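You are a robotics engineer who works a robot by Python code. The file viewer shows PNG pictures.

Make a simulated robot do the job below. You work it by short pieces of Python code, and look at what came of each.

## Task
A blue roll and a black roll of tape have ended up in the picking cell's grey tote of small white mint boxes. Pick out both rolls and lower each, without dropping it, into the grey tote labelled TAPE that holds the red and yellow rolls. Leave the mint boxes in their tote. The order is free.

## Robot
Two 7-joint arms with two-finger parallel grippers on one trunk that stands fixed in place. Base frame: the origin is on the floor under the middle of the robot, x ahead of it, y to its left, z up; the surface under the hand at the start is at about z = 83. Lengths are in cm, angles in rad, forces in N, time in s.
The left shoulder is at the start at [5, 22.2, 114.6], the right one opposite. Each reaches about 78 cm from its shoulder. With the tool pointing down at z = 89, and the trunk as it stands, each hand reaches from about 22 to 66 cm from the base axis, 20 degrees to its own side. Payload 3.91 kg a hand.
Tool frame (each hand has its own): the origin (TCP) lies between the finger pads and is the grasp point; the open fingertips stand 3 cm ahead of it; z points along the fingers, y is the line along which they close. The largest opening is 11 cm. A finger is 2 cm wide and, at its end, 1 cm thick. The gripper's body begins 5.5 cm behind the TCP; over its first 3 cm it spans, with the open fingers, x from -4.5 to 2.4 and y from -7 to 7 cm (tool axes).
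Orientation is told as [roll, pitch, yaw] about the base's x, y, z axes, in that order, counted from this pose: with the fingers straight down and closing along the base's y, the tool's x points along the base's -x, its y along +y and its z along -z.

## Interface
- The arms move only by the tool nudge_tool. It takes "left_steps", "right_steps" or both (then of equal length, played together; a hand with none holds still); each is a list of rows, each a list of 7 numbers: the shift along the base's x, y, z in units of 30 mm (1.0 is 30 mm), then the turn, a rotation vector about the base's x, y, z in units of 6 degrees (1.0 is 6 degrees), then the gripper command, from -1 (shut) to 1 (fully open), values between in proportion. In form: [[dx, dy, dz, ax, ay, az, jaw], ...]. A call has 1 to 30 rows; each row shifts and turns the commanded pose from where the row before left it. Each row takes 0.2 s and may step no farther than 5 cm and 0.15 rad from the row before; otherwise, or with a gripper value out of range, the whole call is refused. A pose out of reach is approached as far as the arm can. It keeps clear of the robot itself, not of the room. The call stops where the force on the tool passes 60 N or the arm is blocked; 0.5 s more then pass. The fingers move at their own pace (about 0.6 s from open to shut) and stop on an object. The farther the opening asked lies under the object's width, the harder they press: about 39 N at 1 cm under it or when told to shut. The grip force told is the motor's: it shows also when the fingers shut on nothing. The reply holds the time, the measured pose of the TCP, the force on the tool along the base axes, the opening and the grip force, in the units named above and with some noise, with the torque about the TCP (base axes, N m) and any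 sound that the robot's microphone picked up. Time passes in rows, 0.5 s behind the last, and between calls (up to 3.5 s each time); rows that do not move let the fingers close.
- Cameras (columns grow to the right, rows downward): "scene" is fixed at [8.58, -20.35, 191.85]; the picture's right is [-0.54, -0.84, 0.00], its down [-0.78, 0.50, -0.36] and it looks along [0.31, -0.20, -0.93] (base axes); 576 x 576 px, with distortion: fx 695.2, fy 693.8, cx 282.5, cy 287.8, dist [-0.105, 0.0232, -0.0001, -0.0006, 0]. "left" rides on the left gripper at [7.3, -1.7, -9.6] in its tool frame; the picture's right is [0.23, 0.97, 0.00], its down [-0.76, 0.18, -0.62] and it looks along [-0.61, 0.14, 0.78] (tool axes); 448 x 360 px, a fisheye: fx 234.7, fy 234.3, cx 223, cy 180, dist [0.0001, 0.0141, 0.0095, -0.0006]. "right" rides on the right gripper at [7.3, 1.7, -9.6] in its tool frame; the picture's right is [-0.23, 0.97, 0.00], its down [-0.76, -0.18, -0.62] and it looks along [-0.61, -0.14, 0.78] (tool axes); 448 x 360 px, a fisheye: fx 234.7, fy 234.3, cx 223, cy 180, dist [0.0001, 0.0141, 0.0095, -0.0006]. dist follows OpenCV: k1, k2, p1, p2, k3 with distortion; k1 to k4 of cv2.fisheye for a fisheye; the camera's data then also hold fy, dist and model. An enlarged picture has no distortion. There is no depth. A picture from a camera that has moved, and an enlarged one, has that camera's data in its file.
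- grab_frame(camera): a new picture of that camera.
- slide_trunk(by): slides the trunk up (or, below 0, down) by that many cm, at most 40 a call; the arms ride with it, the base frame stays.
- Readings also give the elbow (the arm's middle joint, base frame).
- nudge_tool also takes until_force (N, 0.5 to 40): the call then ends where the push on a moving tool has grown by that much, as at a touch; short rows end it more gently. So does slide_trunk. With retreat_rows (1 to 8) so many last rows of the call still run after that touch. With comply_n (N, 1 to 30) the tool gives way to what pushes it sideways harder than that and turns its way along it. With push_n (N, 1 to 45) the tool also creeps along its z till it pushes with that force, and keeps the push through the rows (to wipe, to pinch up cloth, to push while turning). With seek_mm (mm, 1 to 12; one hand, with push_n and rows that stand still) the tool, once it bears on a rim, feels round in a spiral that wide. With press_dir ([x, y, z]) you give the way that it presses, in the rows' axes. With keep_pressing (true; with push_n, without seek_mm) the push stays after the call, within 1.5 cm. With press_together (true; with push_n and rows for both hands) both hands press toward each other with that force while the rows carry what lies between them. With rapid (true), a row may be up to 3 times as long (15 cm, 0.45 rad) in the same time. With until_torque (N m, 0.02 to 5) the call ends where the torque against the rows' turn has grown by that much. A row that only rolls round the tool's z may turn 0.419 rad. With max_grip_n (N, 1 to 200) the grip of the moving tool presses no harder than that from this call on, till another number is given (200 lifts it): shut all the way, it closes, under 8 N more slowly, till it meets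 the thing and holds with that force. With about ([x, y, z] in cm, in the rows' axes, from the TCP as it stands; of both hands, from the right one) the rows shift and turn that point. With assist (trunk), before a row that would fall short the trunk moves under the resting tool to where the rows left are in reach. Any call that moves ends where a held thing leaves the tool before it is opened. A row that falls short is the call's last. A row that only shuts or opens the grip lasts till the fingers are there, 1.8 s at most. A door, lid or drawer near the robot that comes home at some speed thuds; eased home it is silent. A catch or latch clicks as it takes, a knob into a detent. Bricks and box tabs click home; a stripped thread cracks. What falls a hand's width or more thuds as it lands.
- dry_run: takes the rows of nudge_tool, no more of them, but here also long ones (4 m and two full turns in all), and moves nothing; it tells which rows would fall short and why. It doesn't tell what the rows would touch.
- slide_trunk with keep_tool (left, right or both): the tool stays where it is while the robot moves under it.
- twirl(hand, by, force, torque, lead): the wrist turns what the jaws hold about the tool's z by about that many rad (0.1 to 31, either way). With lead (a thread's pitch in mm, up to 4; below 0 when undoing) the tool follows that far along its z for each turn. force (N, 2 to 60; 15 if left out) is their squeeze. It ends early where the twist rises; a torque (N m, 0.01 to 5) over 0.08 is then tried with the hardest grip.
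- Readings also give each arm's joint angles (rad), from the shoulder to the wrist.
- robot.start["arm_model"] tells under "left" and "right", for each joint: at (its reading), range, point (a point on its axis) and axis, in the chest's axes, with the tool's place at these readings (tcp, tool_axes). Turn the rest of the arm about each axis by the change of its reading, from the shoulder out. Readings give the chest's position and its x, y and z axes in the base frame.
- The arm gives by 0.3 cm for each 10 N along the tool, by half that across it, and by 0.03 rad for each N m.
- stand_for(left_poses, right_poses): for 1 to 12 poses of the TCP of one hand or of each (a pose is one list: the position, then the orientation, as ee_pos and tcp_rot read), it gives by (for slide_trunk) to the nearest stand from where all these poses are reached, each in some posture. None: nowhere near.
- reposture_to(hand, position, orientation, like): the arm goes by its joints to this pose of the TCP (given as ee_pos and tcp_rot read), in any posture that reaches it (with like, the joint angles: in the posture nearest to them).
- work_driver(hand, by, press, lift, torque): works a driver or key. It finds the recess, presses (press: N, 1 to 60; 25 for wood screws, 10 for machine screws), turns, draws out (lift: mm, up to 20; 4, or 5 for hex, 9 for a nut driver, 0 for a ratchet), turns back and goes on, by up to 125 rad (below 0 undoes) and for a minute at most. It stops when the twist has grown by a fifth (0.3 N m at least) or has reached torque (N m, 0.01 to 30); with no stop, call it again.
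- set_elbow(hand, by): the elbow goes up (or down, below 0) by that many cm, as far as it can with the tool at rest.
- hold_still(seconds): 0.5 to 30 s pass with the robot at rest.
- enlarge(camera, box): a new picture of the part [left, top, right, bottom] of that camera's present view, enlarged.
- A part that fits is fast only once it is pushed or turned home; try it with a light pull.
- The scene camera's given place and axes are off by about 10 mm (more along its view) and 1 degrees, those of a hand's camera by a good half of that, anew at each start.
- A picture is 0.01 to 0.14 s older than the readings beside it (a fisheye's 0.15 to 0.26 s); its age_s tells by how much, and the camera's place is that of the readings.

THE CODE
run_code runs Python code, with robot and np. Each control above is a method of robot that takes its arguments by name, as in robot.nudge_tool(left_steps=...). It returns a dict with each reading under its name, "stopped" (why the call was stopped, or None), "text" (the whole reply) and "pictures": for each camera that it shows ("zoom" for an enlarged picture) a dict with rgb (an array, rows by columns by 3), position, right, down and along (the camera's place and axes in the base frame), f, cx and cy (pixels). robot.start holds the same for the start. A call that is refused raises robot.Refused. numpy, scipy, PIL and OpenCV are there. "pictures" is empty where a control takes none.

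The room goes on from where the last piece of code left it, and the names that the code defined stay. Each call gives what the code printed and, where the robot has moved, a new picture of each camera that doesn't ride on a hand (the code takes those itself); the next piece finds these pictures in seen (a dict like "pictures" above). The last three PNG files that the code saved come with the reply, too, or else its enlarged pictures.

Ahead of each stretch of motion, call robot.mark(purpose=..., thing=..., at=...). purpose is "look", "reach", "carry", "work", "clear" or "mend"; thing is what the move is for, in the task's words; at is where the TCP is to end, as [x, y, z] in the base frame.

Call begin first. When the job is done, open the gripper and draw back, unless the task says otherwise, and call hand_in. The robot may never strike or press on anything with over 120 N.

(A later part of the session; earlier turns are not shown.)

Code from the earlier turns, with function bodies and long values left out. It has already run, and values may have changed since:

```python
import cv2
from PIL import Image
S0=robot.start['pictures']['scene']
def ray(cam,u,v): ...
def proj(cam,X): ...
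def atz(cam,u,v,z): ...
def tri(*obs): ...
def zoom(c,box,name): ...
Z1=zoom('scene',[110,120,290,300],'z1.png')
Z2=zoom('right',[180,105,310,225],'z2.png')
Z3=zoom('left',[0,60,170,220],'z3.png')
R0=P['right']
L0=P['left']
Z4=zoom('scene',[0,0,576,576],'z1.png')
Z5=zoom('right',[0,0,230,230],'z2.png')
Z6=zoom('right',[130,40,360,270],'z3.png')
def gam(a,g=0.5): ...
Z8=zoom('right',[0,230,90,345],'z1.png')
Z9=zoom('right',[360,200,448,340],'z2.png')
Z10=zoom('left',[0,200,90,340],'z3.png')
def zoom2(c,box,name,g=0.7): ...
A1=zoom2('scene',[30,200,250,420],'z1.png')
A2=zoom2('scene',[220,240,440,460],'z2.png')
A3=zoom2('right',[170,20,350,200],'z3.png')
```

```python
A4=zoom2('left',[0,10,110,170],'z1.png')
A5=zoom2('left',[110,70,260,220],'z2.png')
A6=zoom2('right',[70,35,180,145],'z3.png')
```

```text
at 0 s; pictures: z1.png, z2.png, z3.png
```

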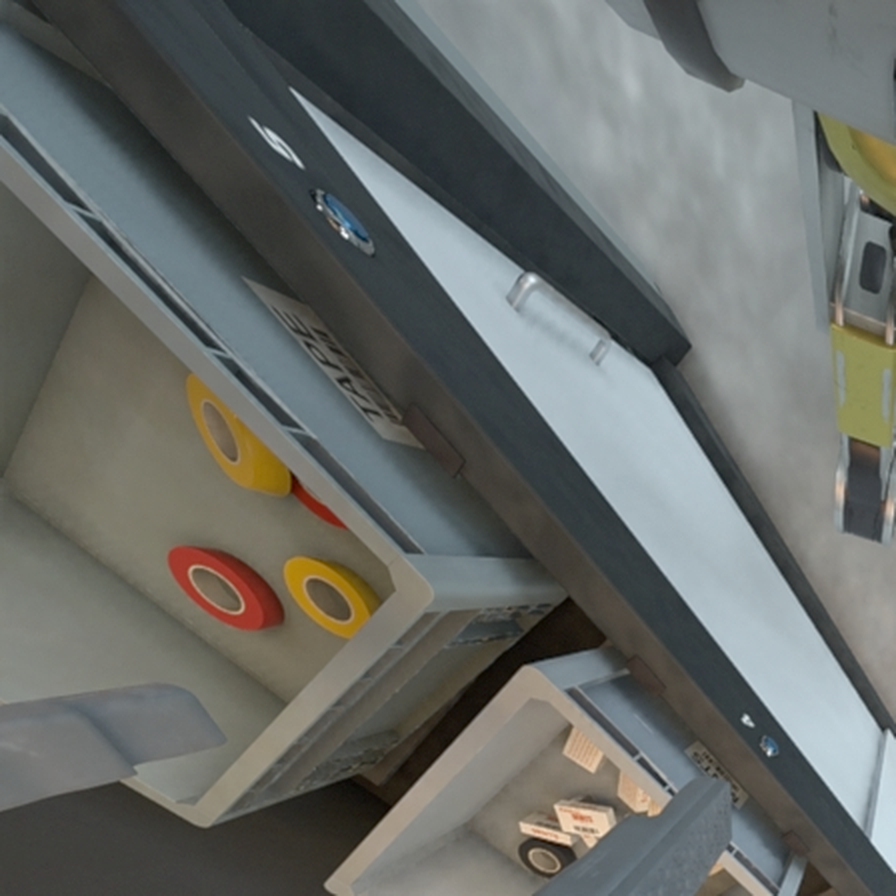

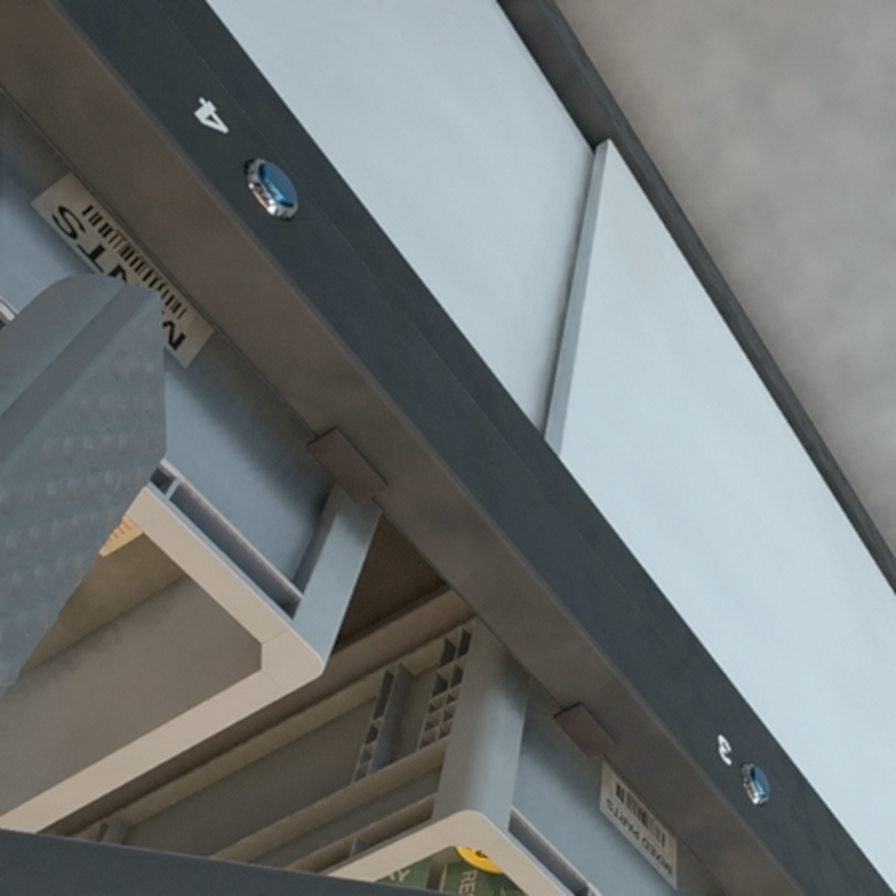

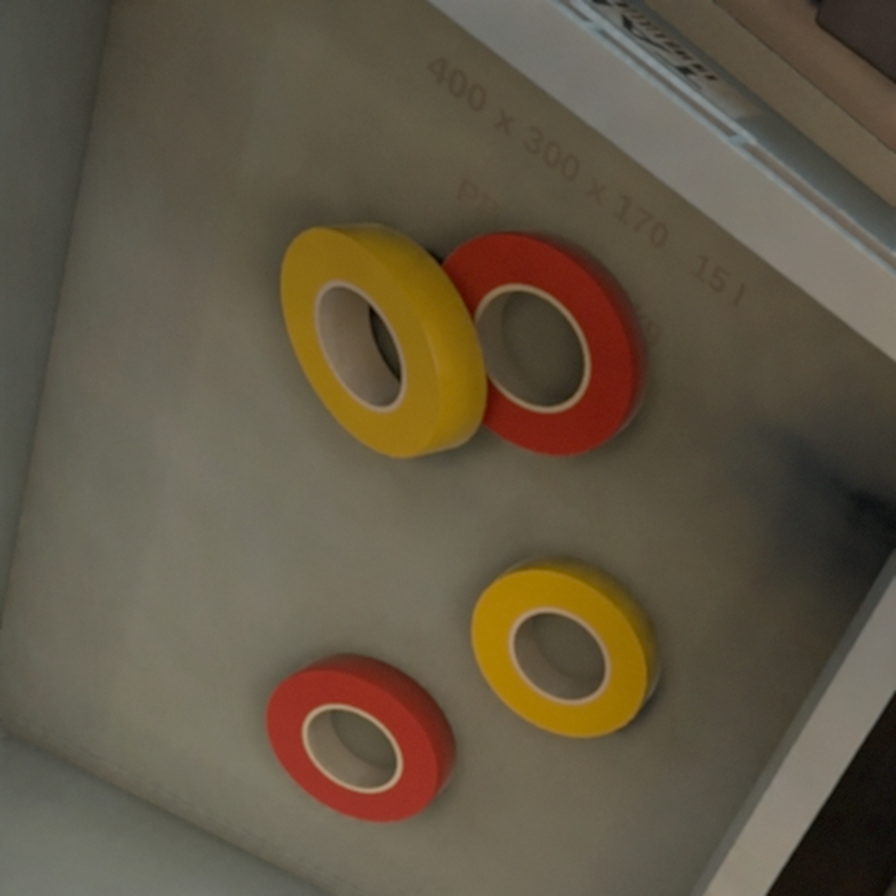

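```python
from scipy.optimize import least_squares
from scipy.spatial.transform import Rotation as Ro
for z in (S0,Z1,Z4,A1,A2): z['id']=0
for z in (R0,Z2,Z5,Z6,A3,A6): z['id']=1
for z in (L0,Z3,A4,A5): z['id']=2
def h(c,u,v): return (c,(u+.5)/2-.5,(v+.5)/2-.5)
OB=dict(
mFRa=[h(A1,1058,640),h(A2,63,432),h(A3,385,477),h(A4,549,701)],
mFRb=[h(A1,1101,616),h(A2,107,406),h(A3,350,486),h(A4,530,697)],
mFLa=[h(A1,167,459),h(A5,262,644)],mFLb=[h(A1,148,421),h(A5,262,669)],
tFLa=[h(A2,466,475),h(A3,120,337),h(A4,388,567)],tFLb=[h(A2,442,433),h(A3,127,376),h(A4,396,590)],
t1a=[h(A1,929,801),h(A3,472,402)],t1b=[h(A1,1041,823),h(A3,415,357)],t1c=[h(A1,1028,882),h(A3,439,320)],
t2a=[h(A1,220,655),h(A5,358,503)],t2b=[h(A1,330,677),h(A5,306,446),h(A3,742,601)],t2c=[h(A1,312,733),h(A5,336,427),h(A3,770,575)],t2d=[h(A1,203,710),h(A5,387,485),h(A3,812,606)],
t3a=[h(A2,552,723),h(A3,109,131),h(A4,454,477)],t3b=[h(A2,669,744),h(A3,26,69),h(A4,402,420)],
four=[h(A1,696,938),h(A5,211,116),h(A4,748,720)],
b5=[h(A2,912,1000),h(A4,346,217)],
redF=[h(A2,912,413),h(A6,531,348)],redB=[h(A6,352,748),h(A4,216,589),h(S0,850,447)],
yel=[h(A6,559,656),h(A4,327,600)],yelT=[h(A6,360,346),h(A4,220,431)],
blue=[(Z1,232,142),(Z2,185,348)],black=[(Z3,228,279),(Z2,93,311)],
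bc1=[(Z1,329,340),(Z2,180,231),(Z3,261,255)],bc2=[(Z1,217,239),(Z2,217,301)],
mBR=[(Z6,57,360),(Z3,51,298)],
)
def fix(c,p):
    M=np.array([c['right'],c['down'],c['along']]).T
    M2=M@Ro.from_rotvec(p[3:]).as_matrix()
    d=dict(c);d['position']=np.array(c['position'])+M@p[:3];d['right'],d['down'],d['along']=M2.T
    return d
KN=[(h(A1,1040,595),[31.1,-28.34,120.9],0.3),(h(S0,114,871),[27.96,-7.72,125.76],0.3)]
def BA(OB,extra=None,verbose=True):
    names=list(OB)
    x0=np.concatenate([np.zeros(18)]+[tri(*OB[n])[0] for n in names])
    pre=[]
    def prep(o):
        c=o[0];M=np.array([c['right'],c['down'],c['along']]).T
        return (c['id'],np.array(c['position'],float),M,np.linalg.solve(M,ray(*o)[1]))
    for i,n in enumerate(names):
        for o in OB[n]: pre.append((i,)+prep(o))
    kn=[(np.array(X),s)+prep(o) for o,X,s in KN]
    def res(x):
        p=x[:18].reshape(3,6);X=x[18:].reshape(-1,3);D=dict(zip(names,X));r=[]
        Rs=Ro.from_rotvec(p[:,3:]).as_matrix()
        for i,k,pos,M,d in pre:
            v=Rs[k].T@(M.T@(X[i]-pos)-p[k,:3]);r+=list((v/np.linalg.norm(v)-d)/(0.001 if k==0 else 0.003))
        for Xk,s,k,pos,M,d in kn:
            v=Rs[k].T@(M.T@(Xk-pos)-p[k,:3]);r+=list((v-d*np.linalg.norm(v))/s)
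        r+=list(p[0,:3]/[.7,.7,1.2])+list(p[0,3:]/0.012)
        for k in (1,2): r+=list(p[k,:3]/.4)+list(p[k,3:]/0.007)
        zs=np.array([D[n][2] for n in ('mFRa','mFRb','mFLa','mFLb','tFLa','tFLb','mBR')]);r+=list((zs-zs.mean())/0.15)
        zr=np.array([D[n][2] for n in ('redF','redB','yel','blue','black')]);r+=list((zr-zr.mean())/0.25)
        zt=np.array([D[n][2] for n in names if n[:2] in('t1','t2','t3')]);r+=list((zt-zt.mean())/0.2)
        r.append((zs.mean()-zr.mean()-14.7)/0.5)
        if extra: r+=extra(D)
        return np.array(r)
    s=least_squares(res,x0,loss='soft_l1',f_scale=2)
    p=s.x[:18].reshape(3,6);D=dict(zip(names,s.x[18:].reshape(-1,3)))
    if verbose:
        print('cost',s.cost,len(s.fun),'max',np.abs(s.fun).max());print(p[:,:3],np.degrees(p[:,3:]))
        for n in names: print(n,D[n])
    return p,D
CP,D=BA(OB)
print(np.linalg.norm(D['mFLb']-D['mFRb']))
```

```text
cost 10.41094554253921 244 max 2.1303440858646305
[[ 0.15  0.6   0.18]
 [-0.28  0.85 -0.09]
 [ 0.18  0.44  0.57]] [[-0.78  0.29  0.24]
 [-0.11 -0.2  -0.32]
 [-0.34  0.58  0.26]]
mFRa [ 36.39 -30.51  99.44]
mFRb [ 36.37 -31.87  99.46]
mFLa [ 54.16 -12.7   99.45]
mFLb [ 55.48 -12.73  99.44]
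tFLa [ 29.52 -38.89  99.45]
tFLb [ 30.83 -39.02  99.44]
t1a [ 36.68 -25.75  91.64]
t1b [ 34.33 -28.08  91.67]
t1c [ 33.1  -26.9   91.65]
t2a [ 51.72 -10.61  91.66]
t2b [ 49.38 -12.99  91.64]
t2c [ 48.17 -11.78  91.65]
t2d [50.49 -9.44 91.64]
t3a [ 23.93 -38.46  91.65]
t3b [ 21.59 -40.86  91.67]
four [ 37.99 -18.04  87.55]
b5 [ 12.28 -43.32  87.58]
redF [ 26.98 -54.56  85.18]
redB [ 38.2  -68.99  85.18]
yel [ 36.74 -58.87  85.24]
yelT [ 25.6  -59.26  86.7 ]
blue [ 70.71 -40.1   85.22]
black [ 64.81 -47.02  85.21]
bc1 [ 55.63 -37.7   88.96]
bc2 [ 65.65 -36.34  85.63]
mBR [ 61.83 -59.29  99.44]
27.04352555448338
at 0 s; pictures: none, as the robot has not moved
```

```python
def F(c): return fix(c,CP[c['id']])
for nm,c,pts in [('blue',Z1,[(174,145),(291,143),(232,91),(232,195)]),('blue',Z2,[(149,348),(221,348),(186,374)]),('black',Z2,[(55,305),(130,316),(97,338)])]:
    print(nm,[np.linalg.norm(atz(F(c),u,v,85.2)-D[nm]).round(2) for u,v in pts])
print('box by blue',[tri((F(Z1),*a),(F(Z2),*b)) for a,b in [((171,213),(237,321))]] )
for nm,a,b in [('bb1',(171,213),(266,296)),('bb2',(273,241),(237,321)),('side1',(207,318),(248,264)),('side1b',(235,305),(227,265)),('side2',(242,302),(222,265)),('lean',(367,303),(144,246)),('lean2',(272,362),(221,229)),('byblack',(351,264),(144,268))]:
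    print(nm,tri((F(Z1),*a),(F(Z2),*b)))
print('byblack',[atz(F(Z2),u,v,87.2) for u,v in [(67,258),(71,275),(144,268),(142,251)]])
print('floor corner',atz(F(Z1),122,45,83.2),atz(F(Z2),222,404,83.2),atz(F(Z1),400,92,83.2),atz(F(Z1),5,380,83.2))
AM=robot.start['arm_model']['right']
def FK(q,zc=114.6):
    R=np.eye(3);t=np.zeros(3);pts=[];axs=[]
    for i in range(7):
        p=np.array(AM['point'][i]);a=np.array(AM['axis'][i]);a=a/np.linalg.norm(a)
        pts.append(R@p+t);axs.append(R@a)
        Ri=Ro.from_rotvec(a*(q[i]-AM['at'][i])).as_matrix()
        t=t+R@(p-Ri@p);R=R@Ri
    o=np.array([0,0,zc])
    return R@np.array(AM['tcp'])+t+o,R@np.array(AM['tool_axes']).T,np.array(pts)+o,np.array(axs)
R00=np.diag([-1.,1,-1])
def ORI(az,tilt):
    return (Ro.from_euler('z',az,degrees=True)*Ro.from_euler('y',-tilt,degrees=True)*Ro.from_euler('z',180,degrees=True))
pp=np.array(AM['point']);print(np.linalg.norm(pp[3]-pp[1]),np.linalg.norm(pp[5]-pp[3]))
for q4 in (0.035,0.2,0.3,0.4,0.5,0.6):
    q=list(AM['at']);q[3]=q4;f=FK(q);print(q4,np.linalg.norm(f[2][5]-f[2][1]))
for nm,az in (('blue',-15),('black',-22)):
  for tl in (20,25,30,35,40):
    d=np.array([np.cos(np.radians(az)),np.sin(np.radians(az)),0]);p=D[nm]-d*1.0;p[2]=86.4
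    r=robot.stand_for(right_poses=[list(p)+list(ORI(az,tl).as_euler('xyz'))]);print(nm,tl,r['text'])
```

```text
blue [np.float64(3.2), np.float64(3.29), np.float64(3.27), np.float64(3.35)]
blue [np.float64(3.21), np.float64(3.24), np.float64(3.5)]
black [np.float64(3.26), np.float64(3.25), np.float64(3.18)]
box by blue [(array([ 68.62, -35.08,  85.27]), [0.02, 0.02])]
bb1 (array([ 67.56, -33.63,  85.28]), [1.63, 1.63])
bb2 (array([ 55.93, -35.37,  99.85]), [0.99, 0.99])
side1 (array([ 60.87, -33.27,  87.5 ]), [0.01, 0.01])
side1b (array([ 60.89, -34.92,  87.15]), [0.01, 0.01])
side2 (array([ 60.89, -35.32,  87.06]), [0.02, 0.02])
lean (array([ 56.4 , -40.53,  88.89]), [0.02, 0.02])
lean2 (array([ 56.28, -34.71,  88.68]), [0.04, 0.04])
byblack (array([ 59.49, -41.27,  87.48]), [0.0, 0.0])
byblack [array([ 57.41, -46.94,  87.2 ]), array([ 59.1 , -47.12,  87.2 ]), array([ 59.7 , -41.32,  87.2 ]), array([ 58.04, -41.09,  87.2 ])]
floor corner [ 80.85 -38.38  83.2 ] [ 81.18 -38.3   83.2 ] [ 69.51 -50.17  83.2 ] [ 65.74 -22.77  83.2 ]
29.824228405777742 28.864431399215192
0.035 58.61290483126063
0.2 58.659221584749766
0.3 58.49305296068095
0.4 58.18072182061571
0.5 57.72300947289275
0.6 57.12106092790367
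blue 20 by: None
blue 25 by: None
blue 30 by: None
blue 35 by: None
blue 40 by: -10.0
black 20 by: None
black 25 by: -10.0
black 30 by: -10.0
black 35 by: -10.0
black 40 by: -10.0
at 0 s; pictures: scene
```

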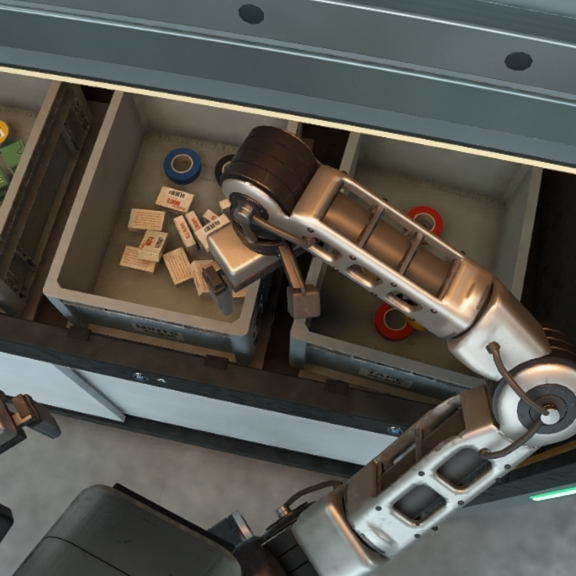

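```python
def rows_from(poses,p0,R0_):
    rows=[];p=np.array(p0,float);R=R0_
    for (pp,RR,j) in poses:
        rows.append(list((np.array(pp)-p)/3)+list(np.degrees((RR*R.inv()).as_rotvec())/6)+[float(j)]);p=np.array(pp);R=RR
    return [[float(x) for x in r] for r in rows]
st=robot.start
p0=np.array(st['right_ee_pos']);Rs=Ro.from_euler('xyz',st['right_tcp_rot'])
def test(nm,az,tl,back=1.0,z=86.4):
    d=np.array([np.cos(np.radians(az)),np.sin(np.radians(az)),0]);p=D[nm]-d*back;p[2]=z
    pre=p-d*4+[0,0,18]
    poses=[]
    for s in np.linspace(0,1,21)[1:]:
        R=Ro.from_euler('z',az,degrees=True)*Ro.from_euler('y',-tl*s,degrees=True)*Ro.from_euler('z',-az*(1-s)-180*s,degrees=True)
        poses.append((p0+(pre-p0)*s,R,1))
    for s in np.linspace(0,1,9)[1:]: poses.append((pre+(p-pre)*s,R,1))
    return robot.dry_run(right_steps=rows_from(poses,p0,Rs))
r=test('blue',-15,40);print(r)
for nm,az,tl in [('blue',-15,36),('blue',-15,44),('blue',-15,48),('black',-22,25),('black',-22,30),('black',-22,35)]:
    print(nm,tl,test(nm,az,tl)['text'])
```

```text
{'stopped': None, 'text': 'right hand would fall short: row 24, 25, 26, 27, 28 (row 24: joint 1, 2 at its end (1 is at the shoulder); short by 2.2 cm and 0.0 rad; another posture of the arm reaches the last pose; with assist the robot looks for a place from which the rows are in reach)', 'right hand would fall short': 'row 24, 25, 26, 27, 28 (row 24: joint 1, 2 at its end (1 is at the shoulder); short by 2.2 cm and 0.0 rad; another posture of the arm reaches the last pose; with assist the robot looks for a place from which the rows are in reach)', 'pictures': {}}
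blue 36 right hand would fall short: row 23, 24, 25, 26, 27, 28 (row 23: joint 1, 2 at its end (1 is at the shoulder); short by 1.1 cm and 0.0 rad; another posture of the arm reaches the last pose; with assist the robot looks for a place from which the rows are in reach)
blue 44 right hand would fall short: row 24, 25, 26, 27, 28 (row 24: joint 1, 2 at its end (1 is at the shoulder); short by 1.3 cm and 0.0 rad; another posture of the arm reaches the last pose; with assist the robot looks for a place from which the rows are in reach)
blue 48 right hand would fall short: row 24, 25, 26, 27, 28 (row 24: joint 1, 2 at its end (1 is at the shoulder); short by 0.9 cm and 0.0 rad; another posture of the arm reaches the last pose; with assist the robot looks for a place from which the rows are in reach)
black 25 right hand would fall short: row 25, 26, 27, 28 (row 25: joint 1, 2 at its end (1 is at the shoulder); short by 0.8 cm and 0.0 rad; another posture of the arm reaches the last pose; with assist the robot looks for a place from which the rows are in reach)
black 30 right hand would fall short: row 26, 27, 28 (row 26: joint 1, 2 at its end (1 is at the shoulder); short by 1.6 cm and 0.0 rad; another posture of the arm reaches the last pose; with assist the robot looks for a place from which the rows are in reach)
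black 35 right hand would fall short: row 26, 27, 28 (row 26: joint 1, 2 at its end (1 is at the shoulder); short by 0.7 cm and 0.0 rad; another posture of the arm reaches the last pose; with assist the robot looks for a place from which the rows are in reach)
at 0 s; pictures: scene
```

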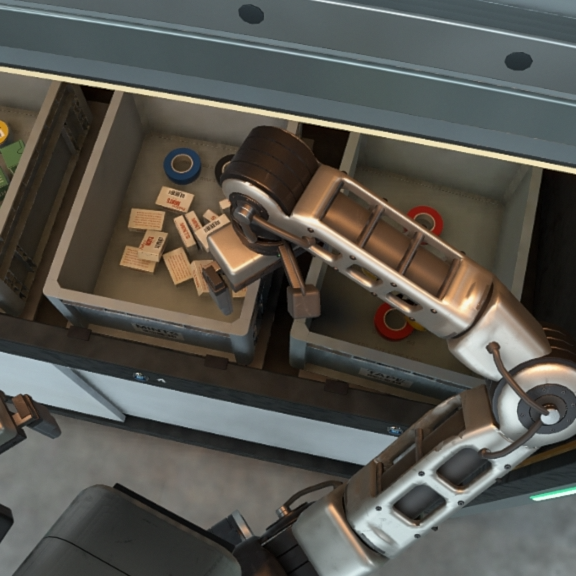

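```python
B1=zoom2('scene',[420,380,576,536],'z1.png',0.5);B1['id']=0
B2=zoom2('scene',[400,150,576,380],'z2.png',0.45);B2['id']=0
Image.fromarray(gam(Z5['rgb'],0.45)).resize((896,896),Image.LANCZOS).save('z3.png')
nv=np.array([1,-1,0])/2**.5;tv=np.array([1,1,0])/2**.5
def nt(X): return np.array([X@nv,X@tv,X[2]])
for uv in [(205,70),(158,50),(160,95),(205,80)]: print(uv,nt(atz(F(Z5),*uv,91.6)))
for uv in [(160,124),(167,368),(176,158),(177,362)]: print('rim',uv,nt(atz(F(Z5),*uv,99.45)))
print('tBL',nt(atz(*h(F(A4),205,826),99.45)),nt(atz(*h(F(A4),192,803),99.45)),nt(D['tFLa']),nt(D['tFLb']))
```

```text
(205, 70) [ 38.47 -34.73  91.6 ]
(158, 50) [ 39.94 -39.48  91.6 ]
(160, 95) [ 43.61 -39.7   91.6 ]
(205, 80) [ 39.27 -34.74  91.6 ]
rim (160, 124) [ 45.32 -33.73  99.45]
rim (167, 368) [ 84.75 -36.94  99.45]
rim (176, 158) [ 47.35 -32.45  99.45]
rim (177, 362) [ 81.71 -34.92  99.45]
tBL [86.8  -7.09 99.45] [84.49 -8.48 99.45] [48.38 -6.62 99.45] [49.39 -5.79 99.44]
at 0 s; pictures: z1.png, z2.png, z3.png
```

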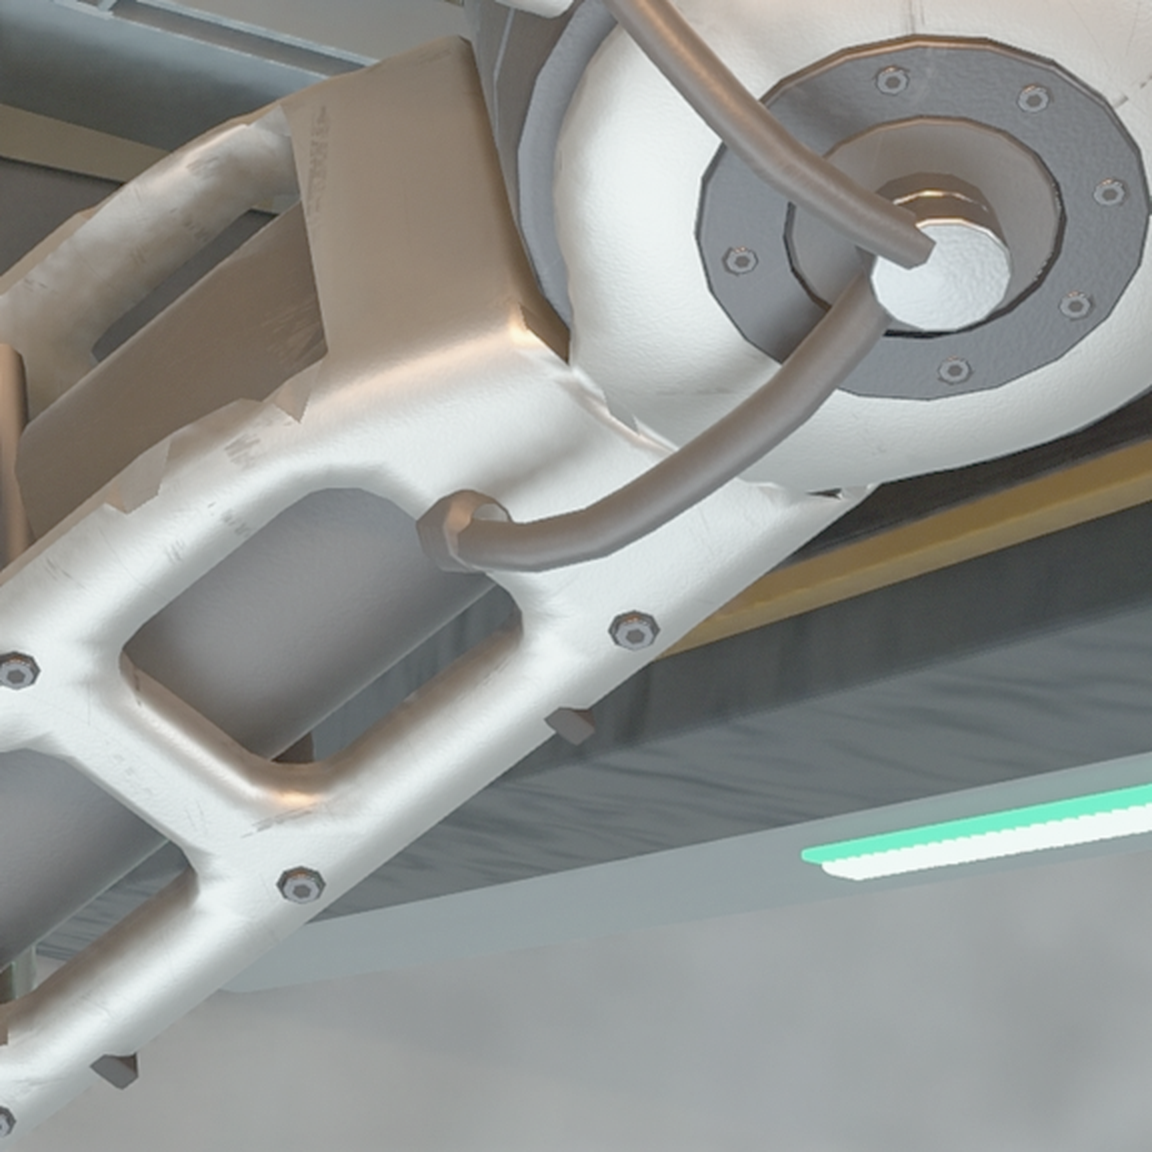

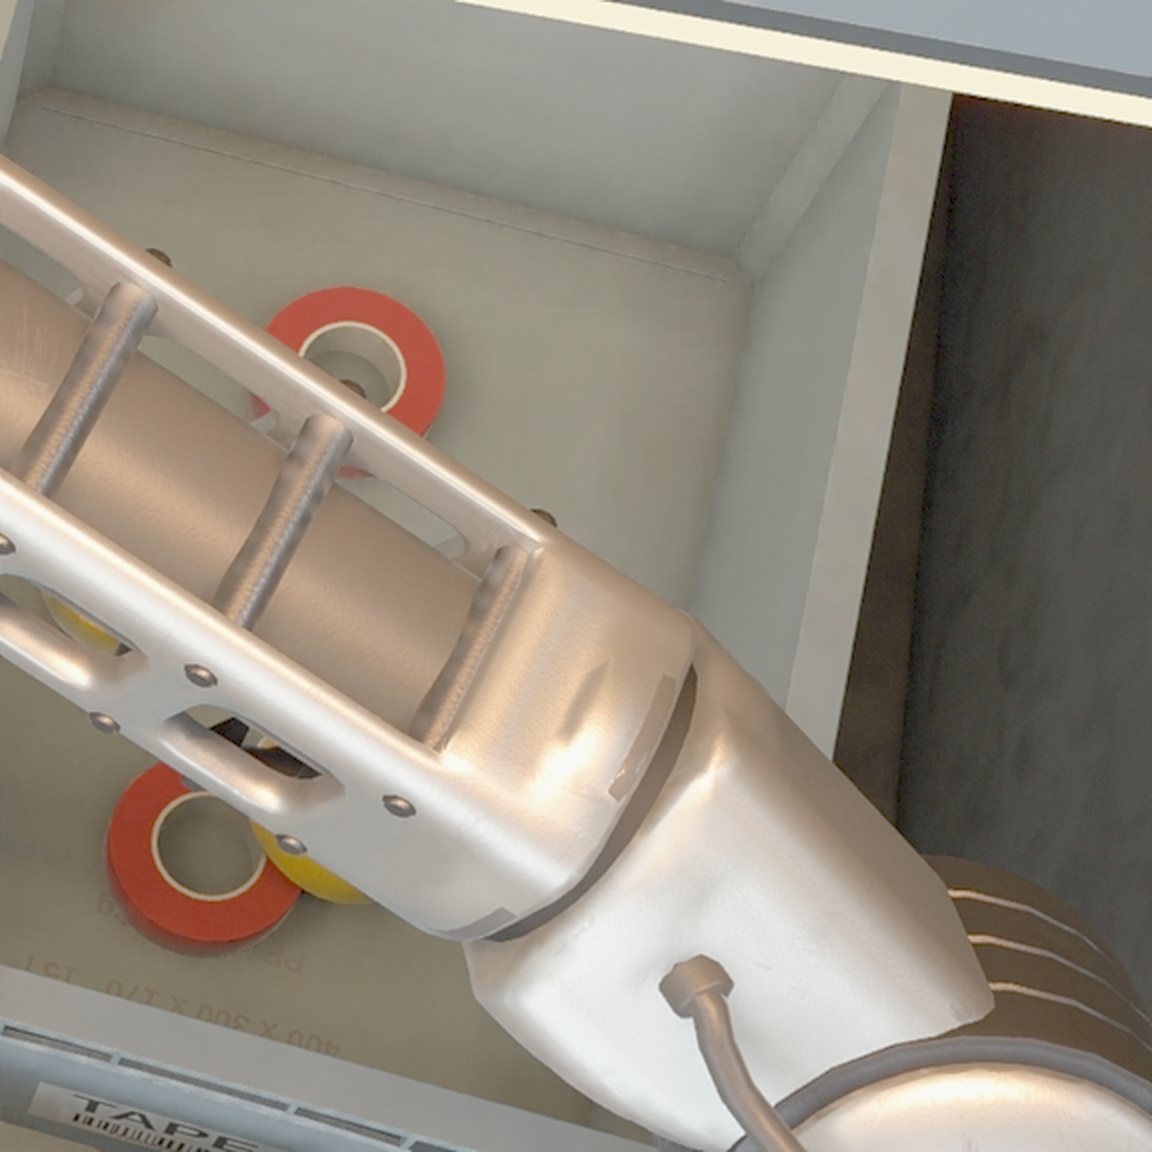

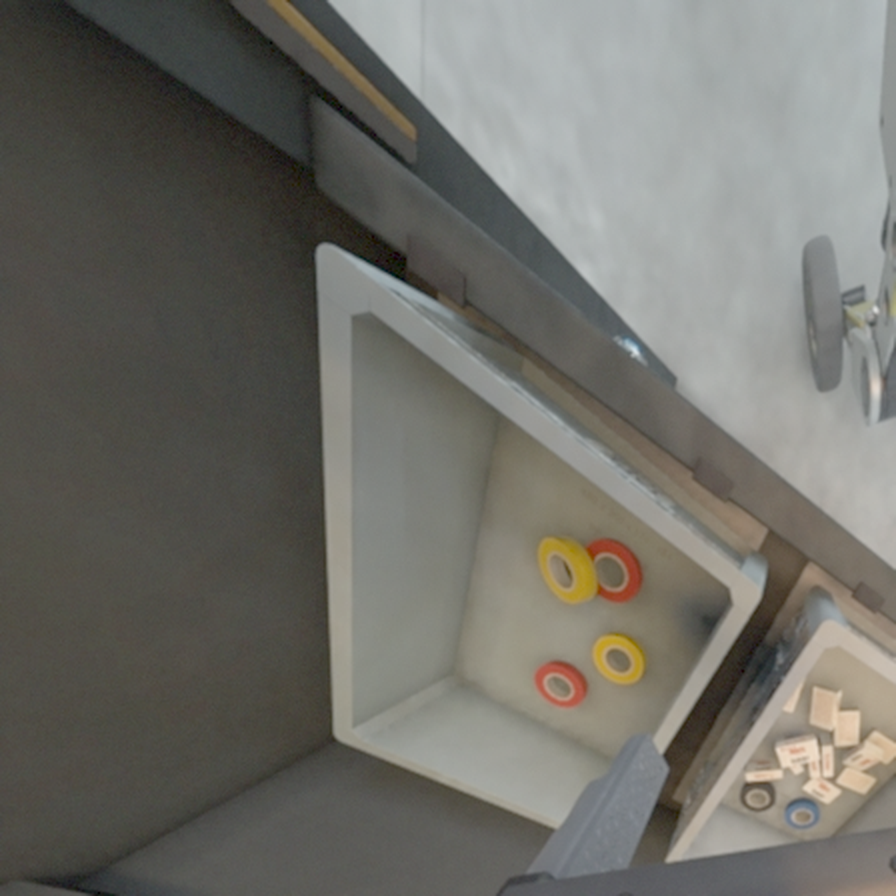

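```python
C1=zoom2('right',[10,0,130,60],'z1.png',0.45);C1['id']=1
C2=zoom2('left',[0,0,60,70],'z2.png',0.5);C2['id']=2
C3=zoom2('scene',[250,250,576,576],'z3.png',0.6);C3['id']=0
for c in (C1,C2,C3): print(c['f'],c['cx'],c['cy'])
```

```text
266.1 570.4 570.4
292.5 627.0 627.0
1183.0 56.5 65.6
at 0 s; pictures: z1.png, z2.png, z3.png
```

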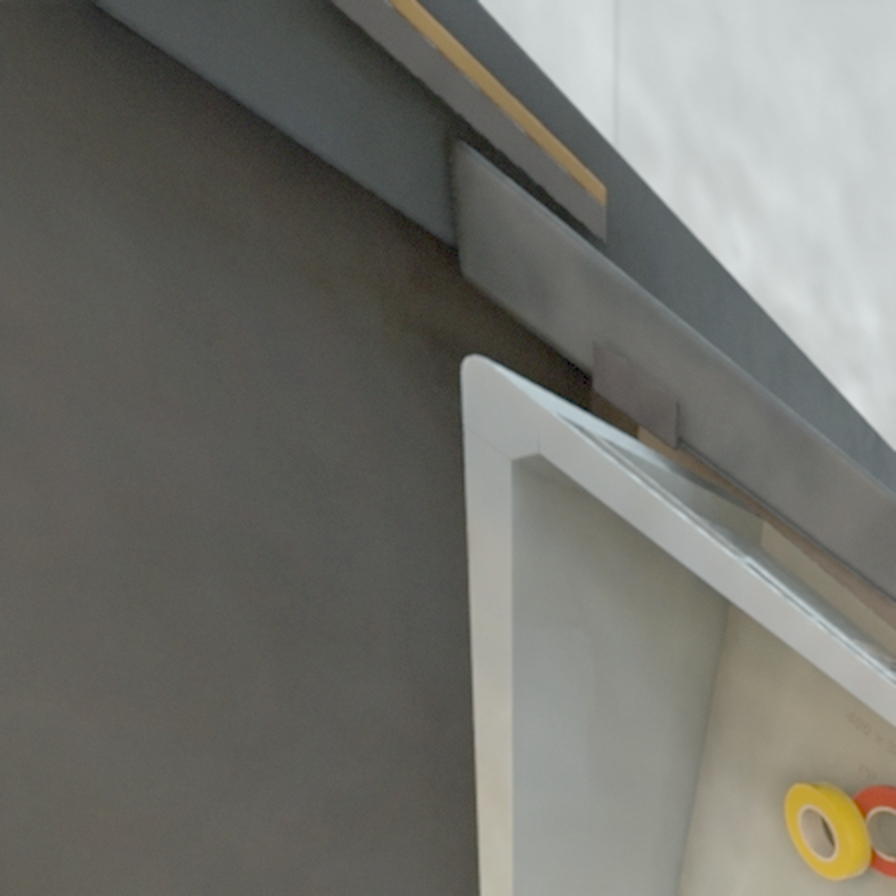

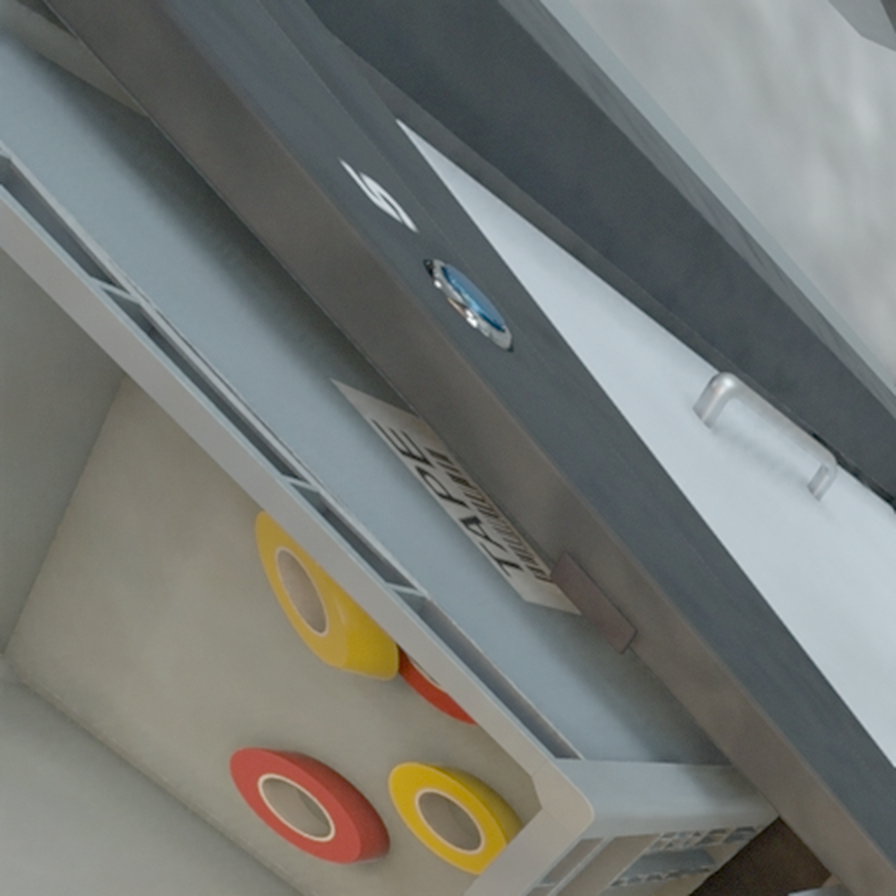

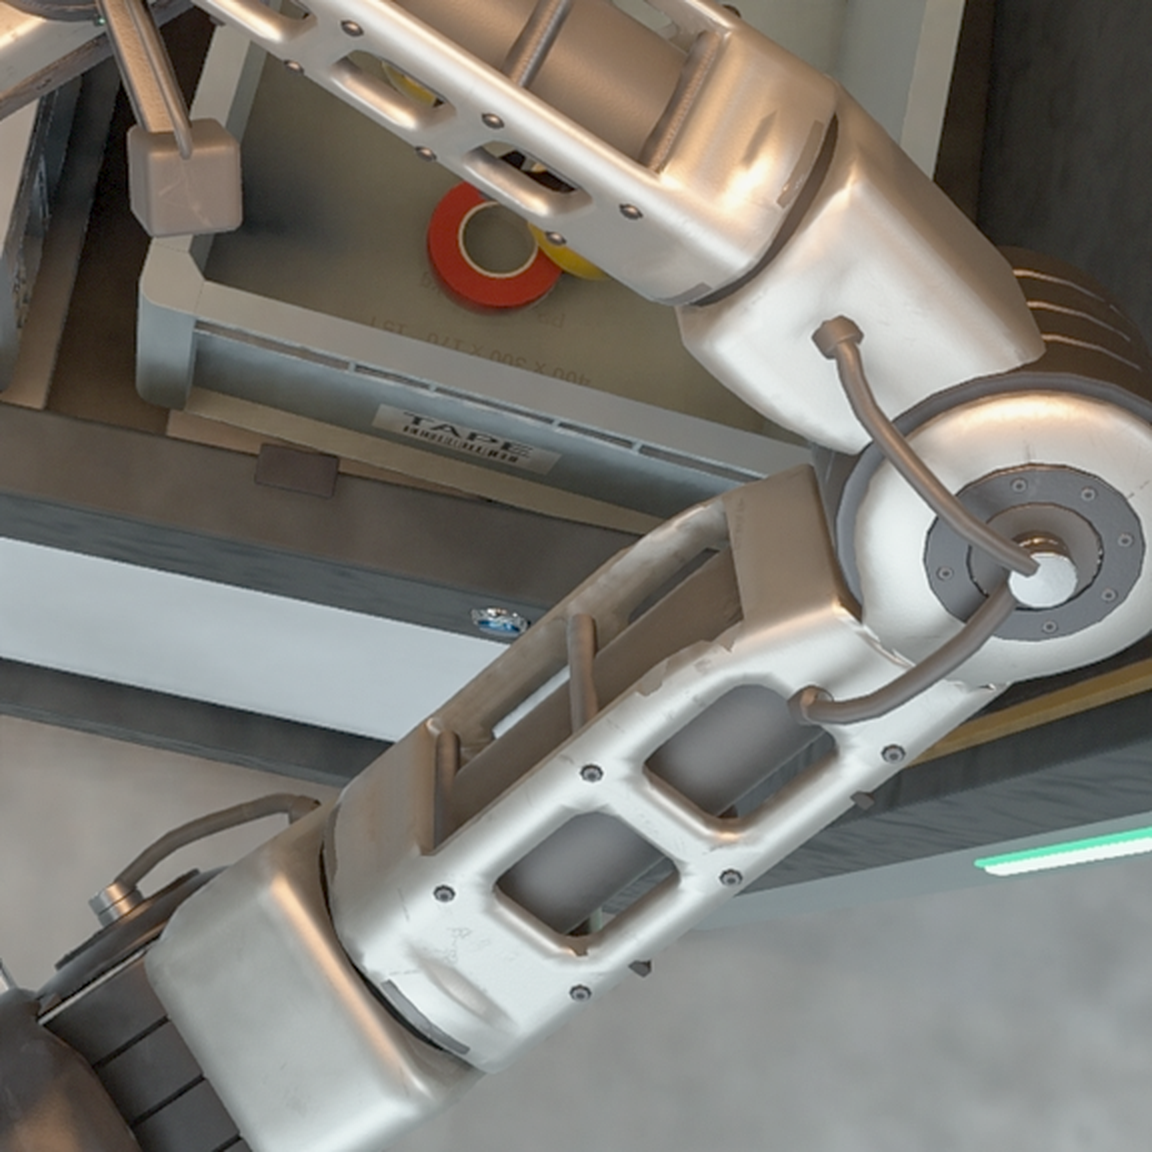

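```python
def vert(a,b):
    (o1,d1),(o2,d2)=ray(*a),ray(*b)
    s=np.linalg.solve(np.array([d1[:2],-d2[:2]]).T,(o2-o1)[:2]);return nt(o1+d1*s[0]),(o2+d2*s[1])[2].round(1)
fb,fc=F(B1),F(C1)
print('yellow/black edge',vert(h(fb,1150,440),h(fc,392,2)),vert(h(fb,790,567),h(fc,605,207)))
print('yellow front edge',vert(h(fb,1150,478),h(fc,412,2)),vert(h(fb,720,620),h(fc,605,190)))
print('black back edge',vert(h(fb,1150,395),h(fc,333,2)))
print('post front edge',vert(h(fb,1150,593),h(fc,478,2)),vert(h(fb,600,755),h(fc,890,445)))
for uv in [(458,141),(462,272),(597,342),(593,388),(678,447)]: print(uv,nt(atz(*h(fc,*uv),91.5)))
print('wall foot',nt(atz(*h(F(B2),930,400),82.5)),nt(atz(*h(F(B2),897,800),82.5)))
print('rim right',[nt(atz(*h(F(B2),*uv),99.45)) for uv in [(950,100),(835,750),(900,90),(790,700)]],[nt(atz(*h(fc,*uv),99.45)) for uv in [(513,460),(540,453),(465,440),(480,890),(513,890)]])
print('floor',[nt(atz(*h(F(B2),*uv),83.2)) for uv in [(735,260),(750,290),(55,90),(20,100),(690,600)]])
print('post foot',nt(atz(*h(F(A4),690,345),0)),nt(atz(*h(F(A4),672,367),0)),nt(atz(*h(F(Z5),676,380),0)))
f=FK(st['right_joint angles']);E=f[2][3];ax=f[3][3]
for s in (-6,-4,0,4,5,6,7,8): print(s,proj(F(C3),E+ax*s)*2+.5,(2*C3['f']/((E+ax*s-C3['position'])@C3['along'])).round(1))
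W=f[2][5];ax=f[3][5]
for s in (-4,0,4,5,6,7): print(s,proj(F(S0),W+ax*s)*2+.5)
C4=zoom2('scene',[190,110,490,410],'z1.png',0.6);C4['id']=0
im=cv2.imread('z1.png')
for a,b in [(f[2][3],f[2][5]),(W,W+ax*6),(W,f[0])]:
    cv2.line(im,tuple(map(int,proj(F(C4),a)*2)),tuple(map(int,proj(F(C4),b)*2)),(0,255,0),2)
cv2.imwrite('z1.png',im);print('px/cm at wrist',2*C4['f']/((W-C4['position'])@C4['along']))
```

```text
yellow/black edge (array([ 37.92, -39.57, 112.93]), np.float64(93.7)) (array([ 37.99, -39.77,  95.49]), np.float64(83.7))
yellow front edge (array([ 37.46, -39.86, 112.28]), np.float64(92.6)) (array([ 37.45, -39.87,  91.23]), np.float64(83.6))
black back edge (array([ 39.08, -40.27, 111.04]), np.float64(94.9))
post front edge (array([ 35.82, -40.34, 111.35]), np.float64(89.2)) (array([ 35.85, -40.86,  80.57]), np.float64(43.8))
(458, 141) [ 39.87 -39.65  91.5 ]
(462, 272) [ 43.56 -39.95  91.5 ]
(597, 342) [ 42.52 -34.89  91.5 ]
(593, 388) [ 44.15 -35.07  91.5 ]
(678, 447) [ 44.   -31.48  91.5 ]
wall foot [ 80.42 -42.25  82.5 ] [ 65.12 -42.34  82.5 ]
rim right [array([ 81.48, -36.8 ,  99.45]), array([ 59.26, -35.21,  99.45]), array([ 81.51, -35.26,  99.45]), array([ 60.53, -33.8 ,  99.45])] [array([ 47.32, -32.47,  99.45]), array([ 46.51, -31.51,  99.45]), array([ 47.72, -34.07,  99.45]), array([ 68.76, -35.75,  99.45]), array([ 67.69, -34.05,  99.45])]
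floor [array([ 84.13, -34.76,  83.2 ]), array([ 83.04, -35.4 ,  83.2 ]), array([85.88, -9.78, 83.2 ]), array([85.2, -8.6, 83.2]), array([ 70.65, -34.54,  83.2 ])]
post foot [ 36.41 -40.49   0.  ] [ 41.76 -40.52   0.  ] [ 36.62 -40.61   0.  ]
-6 [948.21 360.74] 36.5
-4 [961.85 398.63] 37.6
0 [991.6 481.3] 39.8
4 [1025.17  574.61] 42.4
5 [1034.26  599.85] 43.1
6 [1043.64  625.92] 43.9
7 [1053.34  652.87] 44.6
8 [1063.37  680.76] 45.4
-4 [590.39 295.88]
0 [542.5  371.53]
4 [492.25 451.12]
5 [479.32 471.64]
6 [466.23 492.41]
7 [453.   513.43]
px/cm at wrist 47.43479181351322
at 0 s; pictures: z1.png
```

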